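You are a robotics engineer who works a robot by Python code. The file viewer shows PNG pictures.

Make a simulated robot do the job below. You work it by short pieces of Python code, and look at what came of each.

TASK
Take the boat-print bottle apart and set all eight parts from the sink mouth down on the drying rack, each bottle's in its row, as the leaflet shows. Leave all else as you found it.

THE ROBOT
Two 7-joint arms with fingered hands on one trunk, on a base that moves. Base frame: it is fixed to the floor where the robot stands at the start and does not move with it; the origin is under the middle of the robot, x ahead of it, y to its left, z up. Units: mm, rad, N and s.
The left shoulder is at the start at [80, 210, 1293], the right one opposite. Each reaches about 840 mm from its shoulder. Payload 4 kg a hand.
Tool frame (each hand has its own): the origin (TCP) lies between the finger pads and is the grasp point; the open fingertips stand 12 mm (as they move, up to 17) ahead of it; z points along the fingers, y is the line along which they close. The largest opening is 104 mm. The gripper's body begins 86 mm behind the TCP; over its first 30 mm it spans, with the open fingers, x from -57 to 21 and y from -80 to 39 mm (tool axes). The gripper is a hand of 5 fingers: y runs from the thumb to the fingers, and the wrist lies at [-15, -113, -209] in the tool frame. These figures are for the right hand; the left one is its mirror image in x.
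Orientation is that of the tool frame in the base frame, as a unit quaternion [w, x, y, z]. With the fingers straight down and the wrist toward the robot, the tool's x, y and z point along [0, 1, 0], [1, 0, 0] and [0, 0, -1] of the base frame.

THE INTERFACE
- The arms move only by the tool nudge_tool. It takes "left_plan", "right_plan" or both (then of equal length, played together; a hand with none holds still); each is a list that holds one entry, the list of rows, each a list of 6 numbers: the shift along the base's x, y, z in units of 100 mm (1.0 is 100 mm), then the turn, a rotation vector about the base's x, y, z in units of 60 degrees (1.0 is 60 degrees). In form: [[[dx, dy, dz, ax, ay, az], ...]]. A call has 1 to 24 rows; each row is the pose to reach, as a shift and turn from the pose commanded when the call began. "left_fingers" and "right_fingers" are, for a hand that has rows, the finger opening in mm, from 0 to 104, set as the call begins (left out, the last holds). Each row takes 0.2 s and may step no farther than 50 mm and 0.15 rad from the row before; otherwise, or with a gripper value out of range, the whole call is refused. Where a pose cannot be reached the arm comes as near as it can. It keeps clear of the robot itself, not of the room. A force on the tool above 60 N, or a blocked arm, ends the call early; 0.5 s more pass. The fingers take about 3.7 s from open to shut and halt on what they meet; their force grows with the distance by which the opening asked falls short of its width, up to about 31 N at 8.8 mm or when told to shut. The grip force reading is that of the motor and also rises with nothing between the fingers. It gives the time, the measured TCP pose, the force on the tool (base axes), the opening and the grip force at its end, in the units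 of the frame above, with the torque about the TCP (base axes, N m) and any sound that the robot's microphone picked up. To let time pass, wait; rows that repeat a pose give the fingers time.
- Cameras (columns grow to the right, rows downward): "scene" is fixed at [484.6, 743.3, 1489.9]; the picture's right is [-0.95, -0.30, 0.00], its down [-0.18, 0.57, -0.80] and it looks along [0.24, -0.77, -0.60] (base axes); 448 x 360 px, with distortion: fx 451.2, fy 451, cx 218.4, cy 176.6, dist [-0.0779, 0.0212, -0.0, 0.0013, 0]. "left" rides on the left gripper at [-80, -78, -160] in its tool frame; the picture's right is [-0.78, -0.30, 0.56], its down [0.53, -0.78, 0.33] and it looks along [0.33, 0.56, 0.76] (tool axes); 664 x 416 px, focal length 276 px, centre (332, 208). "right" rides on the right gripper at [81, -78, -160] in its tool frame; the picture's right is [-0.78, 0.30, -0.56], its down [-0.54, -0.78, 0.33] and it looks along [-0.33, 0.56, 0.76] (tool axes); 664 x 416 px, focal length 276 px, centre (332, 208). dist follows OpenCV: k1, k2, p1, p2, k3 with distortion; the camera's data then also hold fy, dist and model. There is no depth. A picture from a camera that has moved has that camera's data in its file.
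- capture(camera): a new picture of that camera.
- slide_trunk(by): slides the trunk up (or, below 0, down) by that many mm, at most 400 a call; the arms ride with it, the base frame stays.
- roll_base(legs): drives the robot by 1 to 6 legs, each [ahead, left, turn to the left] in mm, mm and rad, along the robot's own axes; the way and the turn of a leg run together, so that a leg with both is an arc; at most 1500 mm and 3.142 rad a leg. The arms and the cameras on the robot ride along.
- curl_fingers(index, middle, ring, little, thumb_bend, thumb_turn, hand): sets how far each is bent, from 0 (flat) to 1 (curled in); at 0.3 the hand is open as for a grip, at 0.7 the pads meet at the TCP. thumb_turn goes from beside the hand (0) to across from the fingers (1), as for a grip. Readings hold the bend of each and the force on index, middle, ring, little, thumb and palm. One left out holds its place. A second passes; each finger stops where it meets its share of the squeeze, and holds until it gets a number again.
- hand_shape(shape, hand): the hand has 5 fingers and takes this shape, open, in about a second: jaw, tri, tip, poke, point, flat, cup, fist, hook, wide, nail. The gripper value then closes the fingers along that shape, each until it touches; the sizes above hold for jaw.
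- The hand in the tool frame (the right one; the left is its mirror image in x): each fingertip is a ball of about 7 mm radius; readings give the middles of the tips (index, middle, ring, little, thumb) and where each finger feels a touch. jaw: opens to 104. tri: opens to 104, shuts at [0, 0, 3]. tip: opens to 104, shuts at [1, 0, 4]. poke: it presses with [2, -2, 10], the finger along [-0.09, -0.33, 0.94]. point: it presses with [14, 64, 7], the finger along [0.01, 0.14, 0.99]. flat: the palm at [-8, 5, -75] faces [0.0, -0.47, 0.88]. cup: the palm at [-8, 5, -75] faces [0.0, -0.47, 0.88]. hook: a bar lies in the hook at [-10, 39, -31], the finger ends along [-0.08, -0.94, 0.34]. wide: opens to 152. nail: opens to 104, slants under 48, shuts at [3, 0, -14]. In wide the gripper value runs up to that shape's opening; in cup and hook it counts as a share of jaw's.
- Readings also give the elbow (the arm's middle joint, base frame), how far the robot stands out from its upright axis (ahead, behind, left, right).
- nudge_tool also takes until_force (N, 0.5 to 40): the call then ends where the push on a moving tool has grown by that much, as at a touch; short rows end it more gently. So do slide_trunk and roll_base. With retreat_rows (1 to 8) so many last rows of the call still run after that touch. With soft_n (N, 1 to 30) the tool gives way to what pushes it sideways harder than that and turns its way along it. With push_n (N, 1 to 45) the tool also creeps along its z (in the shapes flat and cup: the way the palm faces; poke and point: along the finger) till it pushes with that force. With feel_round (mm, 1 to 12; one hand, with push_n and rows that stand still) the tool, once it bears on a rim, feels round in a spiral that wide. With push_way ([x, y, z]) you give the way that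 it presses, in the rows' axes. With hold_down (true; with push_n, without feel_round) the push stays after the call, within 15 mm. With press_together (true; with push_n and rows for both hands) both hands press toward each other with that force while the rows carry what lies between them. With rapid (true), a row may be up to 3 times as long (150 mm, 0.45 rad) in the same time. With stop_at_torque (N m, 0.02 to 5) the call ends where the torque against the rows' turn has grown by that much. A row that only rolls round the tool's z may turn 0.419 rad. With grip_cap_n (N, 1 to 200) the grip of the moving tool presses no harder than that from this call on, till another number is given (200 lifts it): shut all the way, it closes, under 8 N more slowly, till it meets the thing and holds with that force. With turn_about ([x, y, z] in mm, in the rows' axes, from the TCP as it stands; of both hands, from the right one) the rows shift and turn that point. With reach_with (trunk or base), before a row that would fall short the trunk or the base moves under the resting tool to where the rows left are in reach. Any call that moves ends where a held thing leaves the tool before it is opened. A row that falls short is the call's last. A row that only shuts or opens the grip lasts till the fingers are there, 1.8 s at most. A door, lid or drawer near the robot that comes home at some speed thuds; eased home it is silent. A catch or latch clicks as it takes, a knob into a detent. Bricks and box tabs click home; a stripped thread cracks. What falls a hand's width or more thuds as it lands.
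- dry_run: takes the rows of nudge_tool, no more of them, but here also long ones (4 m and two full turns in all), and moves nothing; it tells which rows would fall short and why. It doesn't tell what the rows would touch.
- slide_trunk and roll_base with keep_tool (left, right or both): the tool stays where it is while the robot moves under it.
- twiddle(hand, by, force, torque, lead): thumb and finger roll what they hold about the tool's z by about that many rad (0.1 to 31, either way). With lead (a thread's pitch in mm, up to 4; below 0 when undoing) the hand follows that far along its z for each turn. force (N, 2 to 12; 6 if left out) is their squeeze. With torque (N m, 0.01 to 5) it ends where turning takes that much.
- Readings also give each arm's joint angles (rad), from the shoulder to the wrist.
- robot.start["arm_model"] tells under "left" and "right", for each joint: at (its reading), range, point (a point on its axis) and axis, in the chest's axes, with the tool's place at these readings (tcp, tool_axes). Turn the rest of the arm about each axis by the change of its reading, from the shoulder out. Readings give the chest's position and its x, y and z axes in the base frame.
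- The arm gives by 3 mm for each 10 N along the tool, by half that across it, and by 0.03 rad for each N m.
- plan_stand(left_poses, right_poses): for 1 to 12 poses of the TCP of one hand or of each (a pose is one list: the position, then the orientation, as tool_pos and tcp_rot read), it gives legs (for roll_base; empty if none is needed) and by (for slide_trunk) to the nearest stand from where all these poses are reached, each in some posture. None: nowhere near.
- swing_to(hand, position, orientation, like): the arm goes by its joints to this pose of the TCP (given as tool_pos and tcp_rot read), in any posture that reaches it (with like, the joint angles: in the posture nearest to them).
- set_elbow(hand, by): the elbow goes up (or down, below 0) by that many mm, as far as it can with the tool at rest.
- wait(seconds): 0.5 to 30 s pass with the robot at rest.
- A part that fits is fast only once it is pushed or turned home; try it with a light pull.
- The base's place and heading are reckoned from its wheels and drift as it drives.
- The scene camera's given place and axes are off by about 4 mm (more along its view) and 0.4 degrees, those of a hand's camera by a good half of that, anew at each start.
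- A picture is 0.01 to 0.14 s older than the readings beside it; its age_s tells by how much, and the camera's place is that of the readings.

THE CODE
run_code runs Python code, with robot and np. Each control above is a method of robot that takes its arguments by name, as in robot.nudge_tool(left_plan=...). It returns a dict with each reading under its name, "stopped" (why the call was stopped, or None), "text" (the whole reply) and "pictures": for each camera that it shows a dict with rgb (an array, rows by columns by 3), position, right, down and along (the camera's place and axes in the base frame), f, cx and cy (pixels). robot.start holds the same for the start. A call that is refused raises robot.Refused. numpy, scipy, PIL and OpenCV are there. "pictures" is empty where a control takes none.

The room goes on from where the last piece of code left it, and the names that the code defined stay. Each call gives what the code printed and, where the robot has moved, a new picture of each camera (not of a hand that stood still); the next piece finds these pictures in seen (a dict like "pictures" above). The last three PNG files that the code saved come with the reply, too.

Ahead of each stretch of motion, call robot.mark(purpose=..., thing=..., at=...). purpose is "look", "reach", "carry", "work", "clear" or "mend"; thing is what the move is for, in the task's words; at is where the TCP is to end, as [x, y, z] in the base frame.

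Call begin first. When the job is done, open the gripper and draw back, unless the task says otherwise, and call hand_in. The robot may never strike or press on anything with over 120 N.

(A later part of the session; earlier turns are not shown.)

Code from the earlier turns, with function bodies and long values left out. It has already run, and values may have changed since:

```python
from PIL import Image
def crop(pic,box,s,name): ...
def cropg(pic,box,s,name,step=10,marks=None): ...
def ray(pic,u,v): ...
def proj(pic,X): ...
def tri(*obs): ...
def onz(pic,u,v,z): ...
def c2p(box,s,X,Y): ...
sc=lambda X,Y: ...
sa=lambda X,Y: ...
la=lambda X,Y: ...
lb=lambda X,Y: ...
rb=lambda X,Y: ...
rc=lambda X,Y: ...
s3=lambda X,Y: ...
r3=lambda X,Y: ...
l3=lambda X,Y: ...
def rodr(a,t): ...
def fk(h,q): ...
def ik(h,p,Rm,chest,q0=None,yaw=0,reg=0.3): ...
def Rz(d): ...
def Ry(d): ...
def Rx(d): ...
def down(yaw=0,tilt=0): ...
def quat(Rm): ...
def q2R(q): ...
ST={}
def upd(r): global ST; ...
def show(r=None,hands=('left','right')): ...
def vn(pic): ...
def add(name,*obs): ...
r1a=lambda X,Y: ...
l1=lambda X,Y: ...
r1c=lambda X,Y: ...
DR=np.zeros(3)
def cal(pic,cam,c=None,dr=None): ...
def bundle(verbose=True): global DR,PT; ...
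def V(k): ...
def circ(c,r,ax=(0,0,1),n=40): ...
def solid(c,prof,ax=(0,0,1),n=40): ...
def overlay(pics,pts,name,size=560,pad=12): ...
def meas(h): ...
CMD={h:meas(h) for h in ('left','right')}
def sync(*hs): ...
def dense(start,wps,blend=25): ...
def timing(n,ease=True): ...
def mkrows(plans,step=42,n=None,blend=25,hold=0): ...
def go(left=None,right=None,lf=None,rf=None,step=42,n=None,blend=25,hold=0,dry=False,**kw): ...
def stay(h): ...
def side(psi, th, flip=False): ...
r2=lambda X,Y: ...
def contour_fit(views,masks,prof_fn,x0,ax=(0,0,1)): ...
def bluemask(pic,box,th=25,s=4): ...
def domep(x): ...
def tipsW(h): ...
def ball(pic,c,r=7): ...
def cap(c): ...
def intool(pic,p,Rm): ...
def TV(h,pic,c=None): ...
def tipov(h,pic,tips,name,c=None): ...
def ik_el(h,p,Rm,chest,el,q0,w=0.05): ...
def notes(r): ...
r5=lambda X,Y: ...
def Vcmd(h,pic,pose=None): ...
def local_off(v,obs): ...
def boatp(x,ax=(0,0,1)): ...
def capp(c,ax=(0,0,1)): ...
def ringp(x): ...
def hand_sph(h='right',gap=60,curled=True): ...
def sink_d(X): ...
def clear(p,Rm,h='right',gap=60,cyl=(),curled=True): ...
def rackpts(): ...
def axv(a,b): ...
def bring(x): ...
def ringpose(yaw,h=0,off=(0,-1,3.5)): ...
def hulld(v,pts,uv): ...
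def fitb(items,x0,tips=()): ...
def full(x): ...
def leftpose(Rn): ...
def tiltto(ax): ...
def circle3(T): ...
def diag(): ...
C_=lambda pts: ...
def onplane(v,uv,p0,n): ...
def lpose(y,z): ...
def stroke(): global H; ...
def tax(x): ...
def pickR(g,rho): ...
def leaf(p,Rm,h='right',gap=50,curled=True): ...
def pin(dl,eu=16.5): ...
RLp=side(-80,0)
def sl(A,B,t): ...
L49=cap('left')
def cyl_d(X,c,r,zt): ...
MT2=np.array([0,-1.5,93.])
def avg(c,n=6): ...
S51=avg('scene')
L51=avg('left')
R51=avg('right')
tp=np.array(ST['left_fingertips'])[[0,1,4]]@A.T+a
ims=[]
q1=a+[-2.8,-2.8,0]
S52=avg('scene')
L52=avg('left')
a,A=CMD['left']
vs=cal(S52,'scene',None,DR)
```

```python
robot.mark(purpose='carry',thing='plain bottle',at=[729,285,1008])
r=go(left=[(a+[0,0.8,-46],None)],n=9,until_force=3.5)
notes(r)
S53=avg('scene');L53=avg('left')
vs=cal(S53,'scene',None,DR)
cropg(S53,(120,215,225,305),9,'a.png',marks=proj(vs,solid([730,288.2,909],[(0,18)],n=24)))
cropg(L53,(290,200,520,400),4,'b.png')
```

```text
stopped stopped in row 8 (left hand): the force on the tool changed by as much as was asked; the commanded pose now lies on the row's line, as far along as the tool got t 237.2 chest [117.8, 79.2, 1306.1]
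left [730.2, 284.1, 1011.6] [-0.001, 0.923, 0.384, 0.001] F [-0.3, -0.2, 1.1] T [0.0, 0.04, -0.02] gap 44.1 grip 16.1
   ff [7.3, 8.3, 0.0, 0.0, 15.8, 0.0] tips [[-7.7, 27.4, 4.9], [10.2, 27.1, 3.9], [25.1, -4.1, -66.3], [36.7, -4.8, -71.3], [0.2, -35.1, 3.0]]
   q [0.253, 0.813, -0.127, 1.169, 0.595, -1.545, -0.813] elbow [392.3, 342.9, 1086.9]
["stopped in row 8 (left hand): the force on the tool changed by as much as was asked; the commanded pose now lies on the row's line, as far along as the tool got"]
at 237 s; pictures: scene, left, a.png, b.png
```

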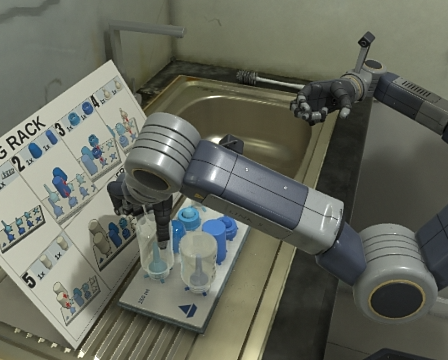

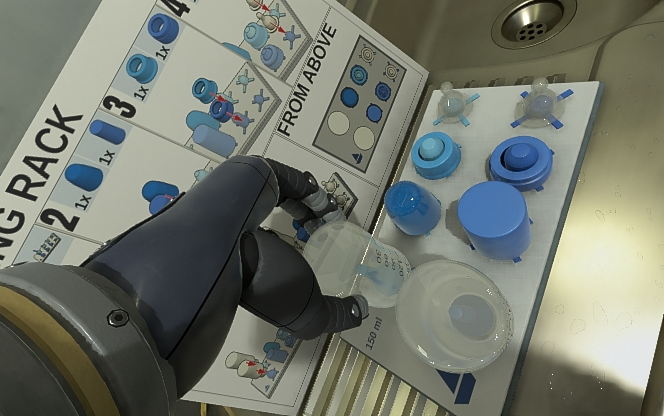

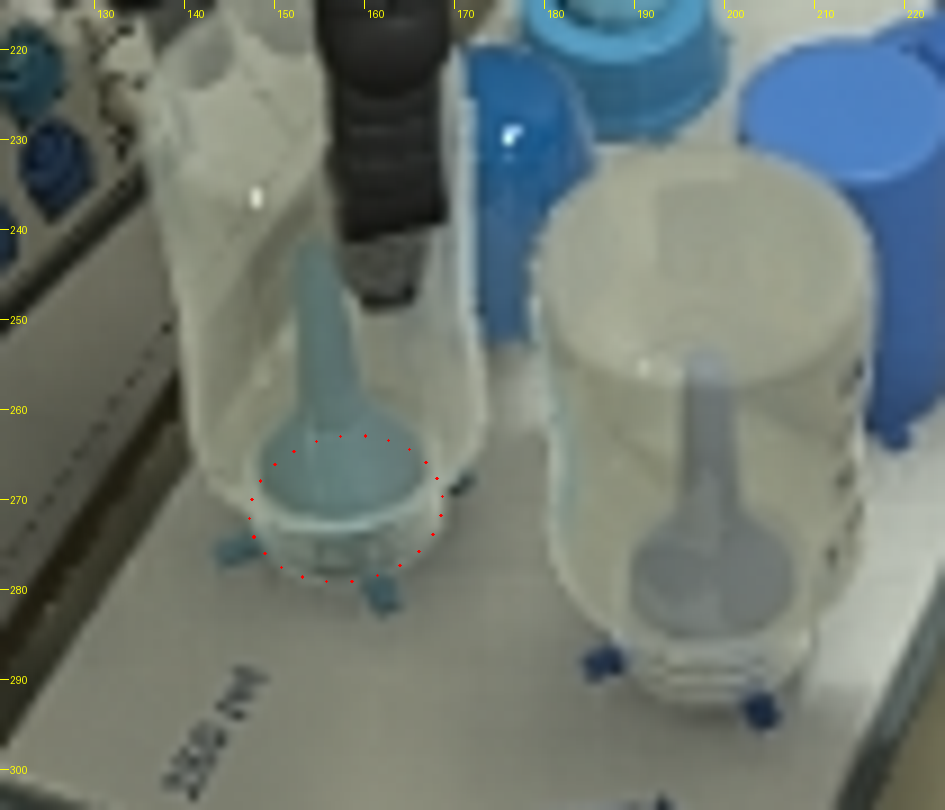

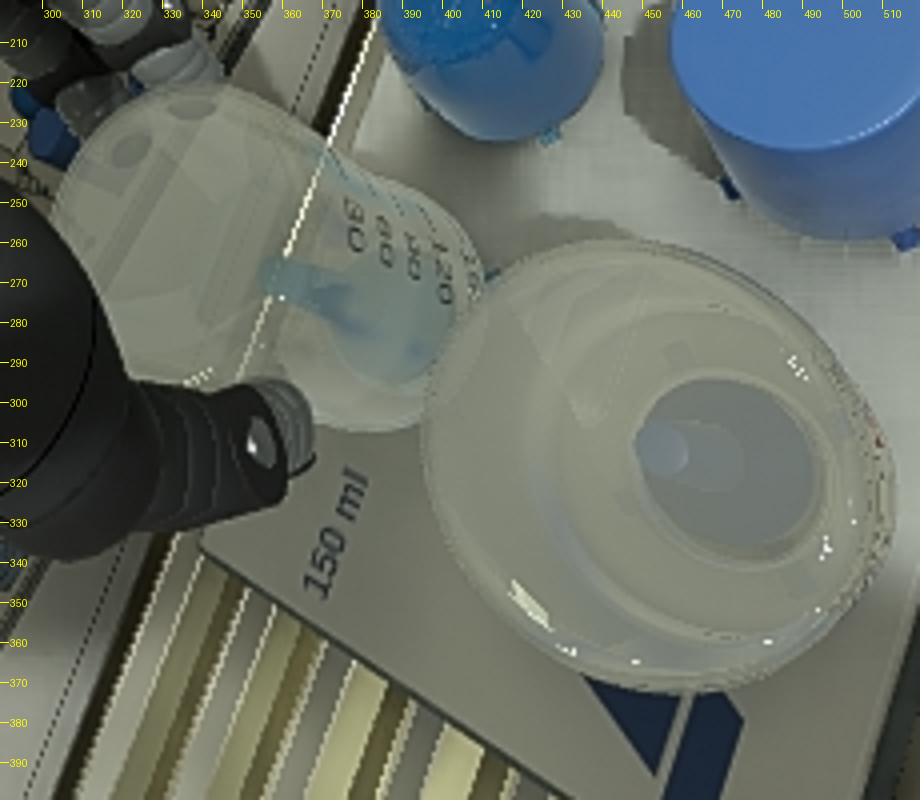

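```python
a,A=CMD['left']
robot.mark(purpose='clear',thing='plain bottle',at=[560,370,1100])
r=go(left=stay('left'),n=1,lf=68)
WL=[(a+[0,0,55],None),((680,315,1092),None),((560,370,1100),sl(A,RLp,0.3))]
go(left=WL,dry=True)
S54=avg('scene');cropg(S54,(120,195,225,305),8,'a.png')
```

```text
stopped None t 238.7 chest [117.6, 79.1, 1306.1]
left [729.9, 284.2, 1011.1] [0.0, 0.923, 0.384, 0.001] F [0.4, -0.5, -0.1] T [0.01, -0.02, 0.0] gap 69.0 grip 0.1
   ff [0.0, 0.1, 0.0, 0.1, 0.0, 0.0] tips [[-8.6, 41.2, 4.8], [8.9, 42.2, 3.8], [24.5, -7.4, -56.3], [37.2, -8.3, -62.9], [-0.2, -42.4, 3.1]]
   q [0.253, 0.812, -0.126, 1.171, 0.595, -1.545, -0.815] elbow [392.0, 341.7, 1082.6]
every row is in reach
left fingertips at the last pose, as now bent (base frame): [[589.0, 343.0, 1107.0], [599.0, 356.0, 1099.0], [570.0, 420.0, 1137.0], [577.0, 432.0, 1137.0], [523.0, 390.0, 1090.0]]
left 0 [ 730.  284. 1029.] 0.0 [ 0.25  0.84 -0.13  1.17  0.59 -1.57 -0.79] el [ 399.  344. 1093.] wr [ 660.  374. 1238.]
left 3 [ 679.  315. 1090.] 0.0 [ 0.33  0.85 -0.09  1.41  0.64 -1.83 -0.73] el [ 395.  360. 1094.] wr [ 609.  406. 1299.]
left 6 [ 609.  348. 1097.] 0.0 [ 0.47  0.72  0.05  1.56  0.85 -1.99 -0.59] el [ 359.  372. 1069.] wr [ 541.  483. 1281.]
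left 9 [ 560.  370. 1100.] 0.0 [ 0.77  0.64 -0.11  1.62  1.14 -1.99 -0.43] el [ 310.  405. 1054.] wr [ 489.  532. 1260.]
at 239 s; pictures: scene, left, a.png
```

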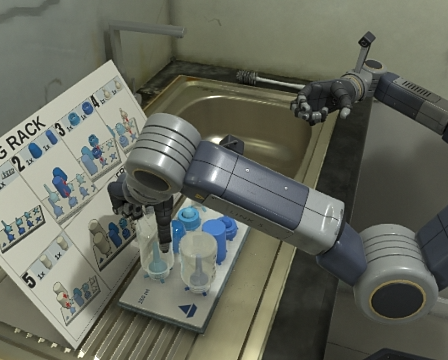

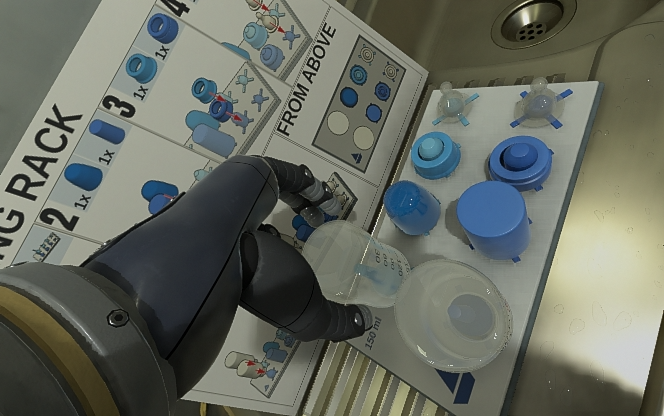

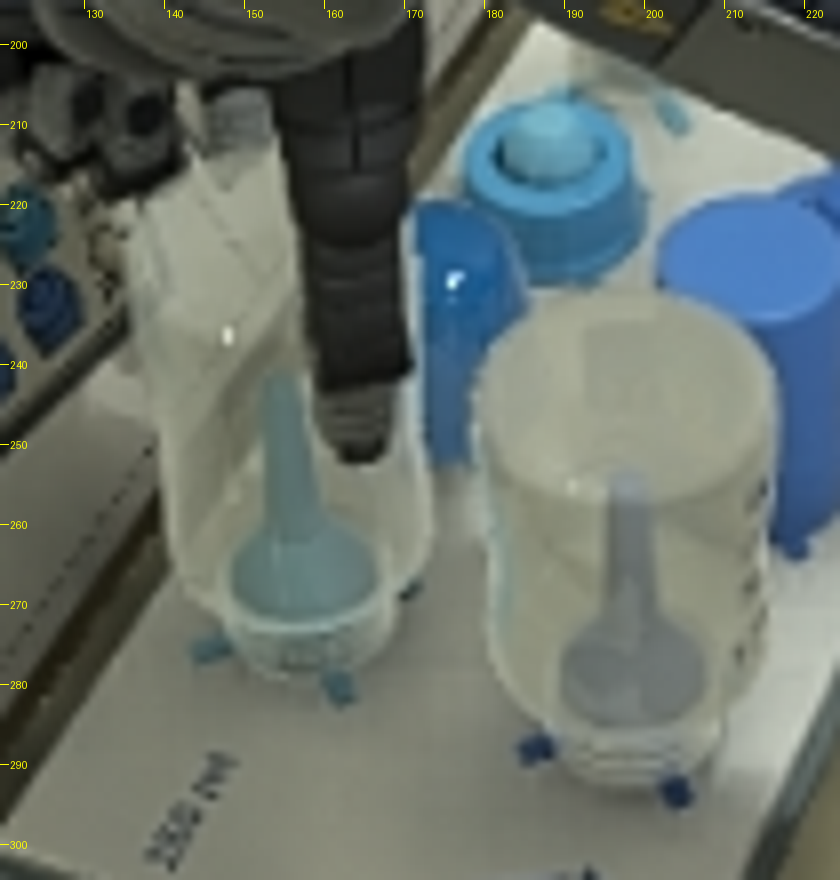

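```python
WL=[(a+[0,0,55],None),((680,295,1090),sl(A,RLp,0.08)),((515,310,1095),sl(A,RLp,0.6))]
robot.mark(purpose='clear',thing='plain bottle',at=[515,310,1095])
r=go(left=WL,n=11,lf=80)
notes(r)
S55=avg('scene');L55=avg('left');R55=avg('right')
cropg(S55,(110,175,270,340),6,'a.png')
S0=robot.start['pictures']['scene']
Image.fromarray(np.hstack([np.asarray(S0['rgb']),S55['rgb']]).astype(np.uint8)).resize((1792,720),Image.BICUBIC).save('b.png')
cropg(L53,(390,60,620,290),4,'c.png')
```

```text
stopped None t 241.4 chest [116.6, 80.0, 1305.3]
left [513.3, 311.0, 1094.3] [0.355, 0.712, 0.528, -0.297] F [-0.9, 0.4, -0.5] T [0.0, 0.01, 0.01] gap 81.2 grip 0.0
   ff [0.0, 0.1, 0.0, 0.0, 0.0, 0.0] tips [[-8.5, 47.4, 3.9], [9.0, 47.2, 4.1], [24.8, -6.7, -56.0], [37.2, -8.1, -62.4], [0.4, -47.8, 2.5]]
   q [0.56, 0.297, 0.269, 1.81, 1.29, -1.951, -0.115] elbow [254.6, 321.9, 1014.8]
[]
at 241 s; pictures: scene, left, a.png, b.png, c.png
```

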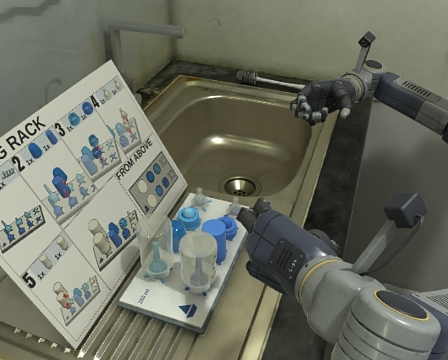

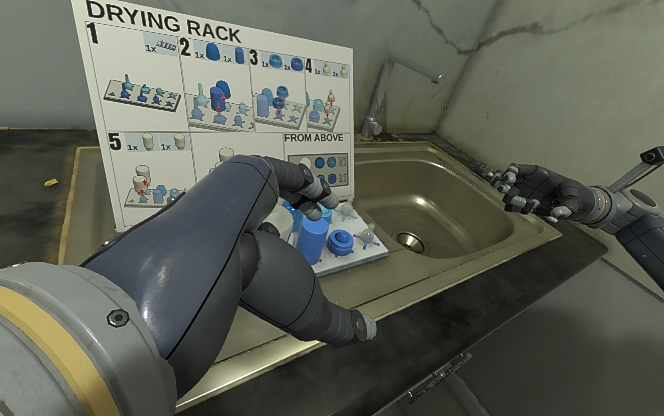

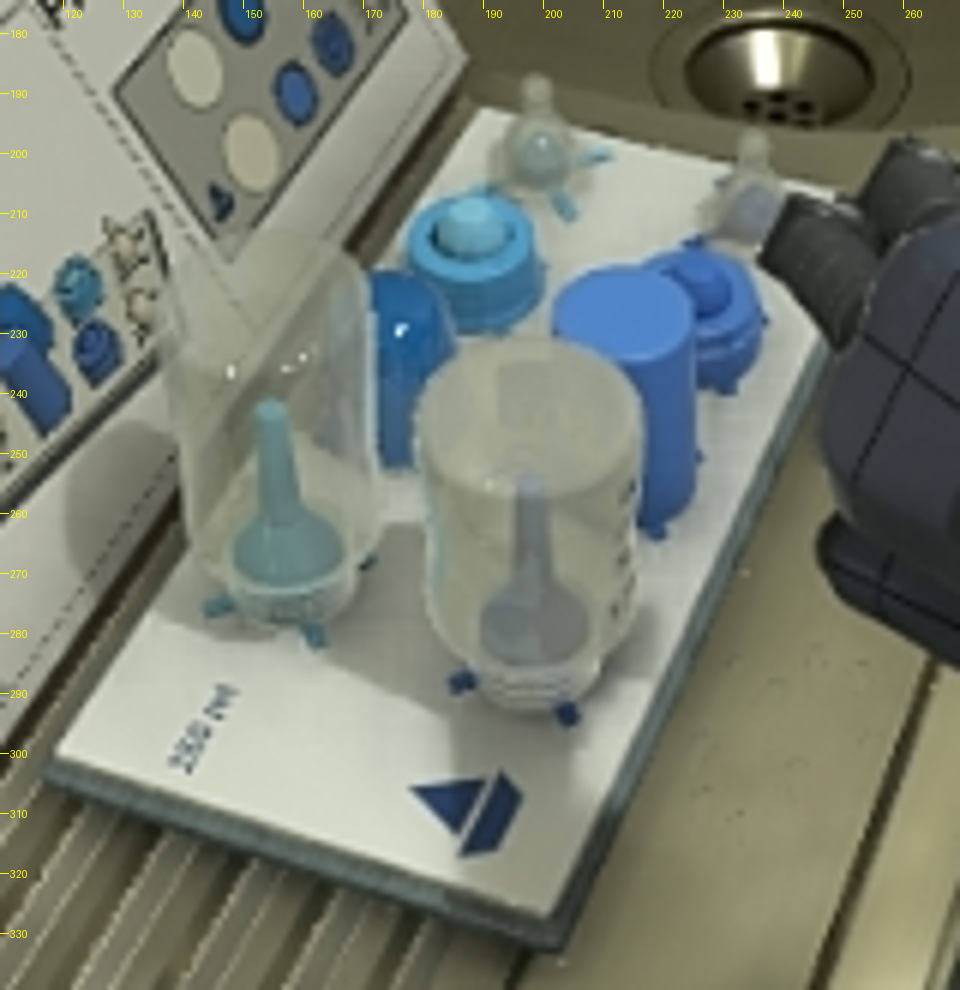

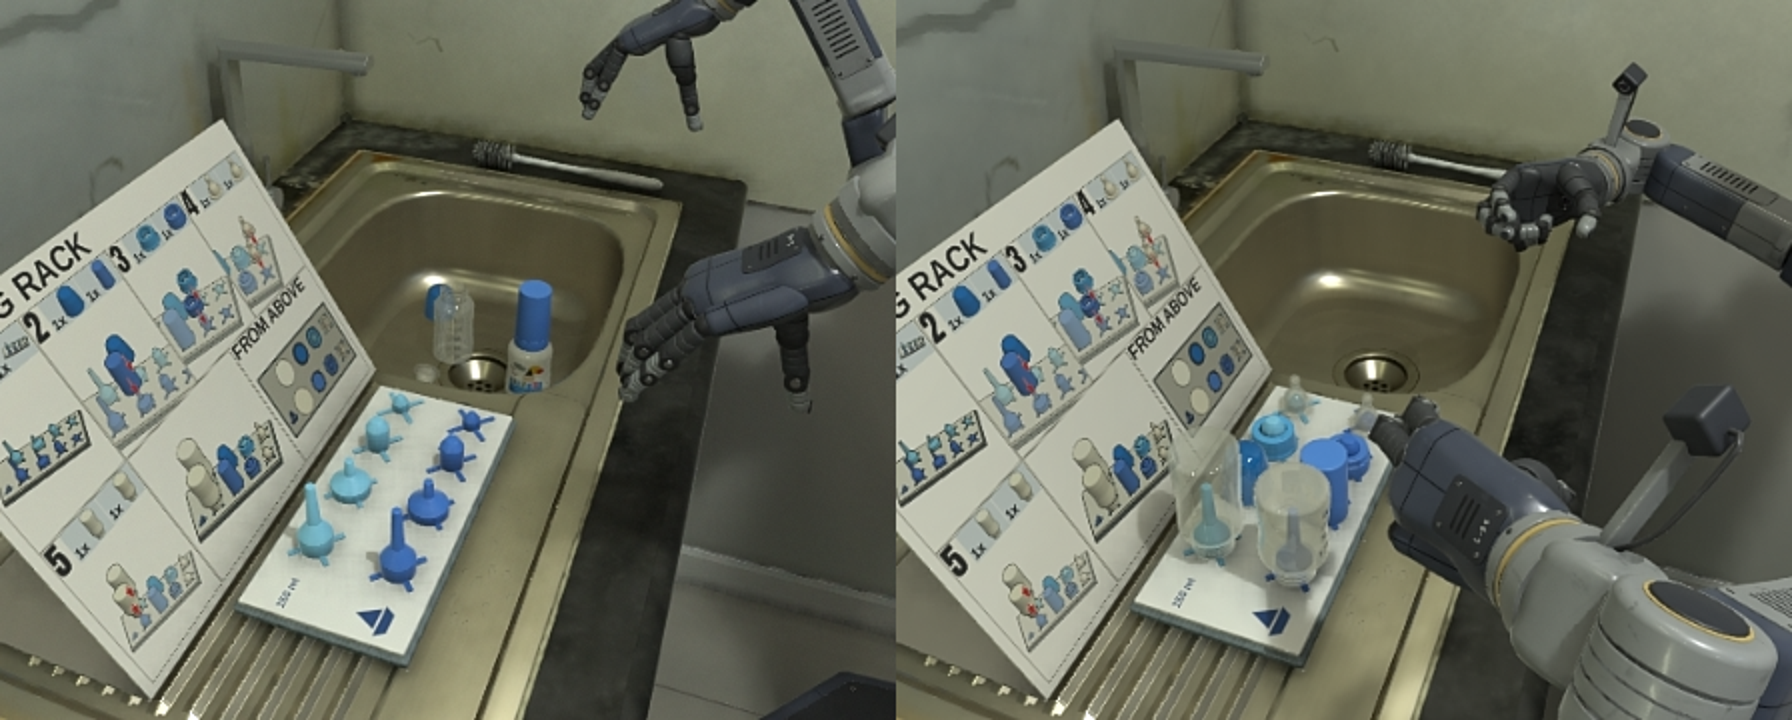

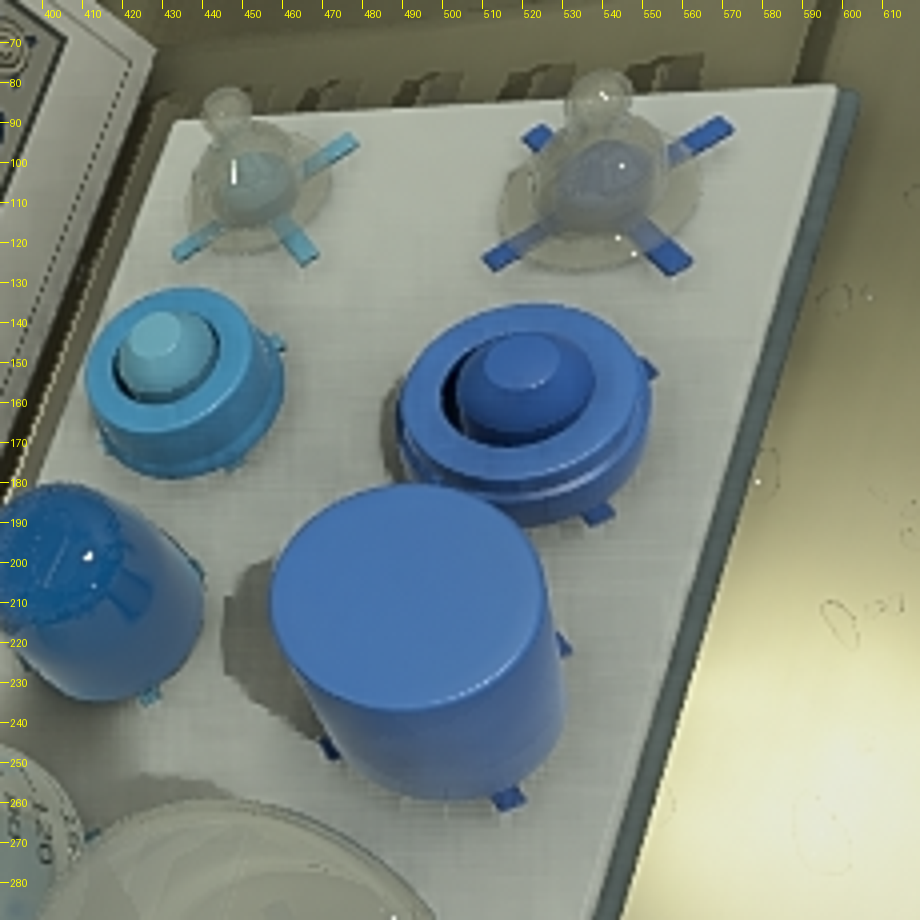

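Request:
hand_in()

```text
Handed in.
```

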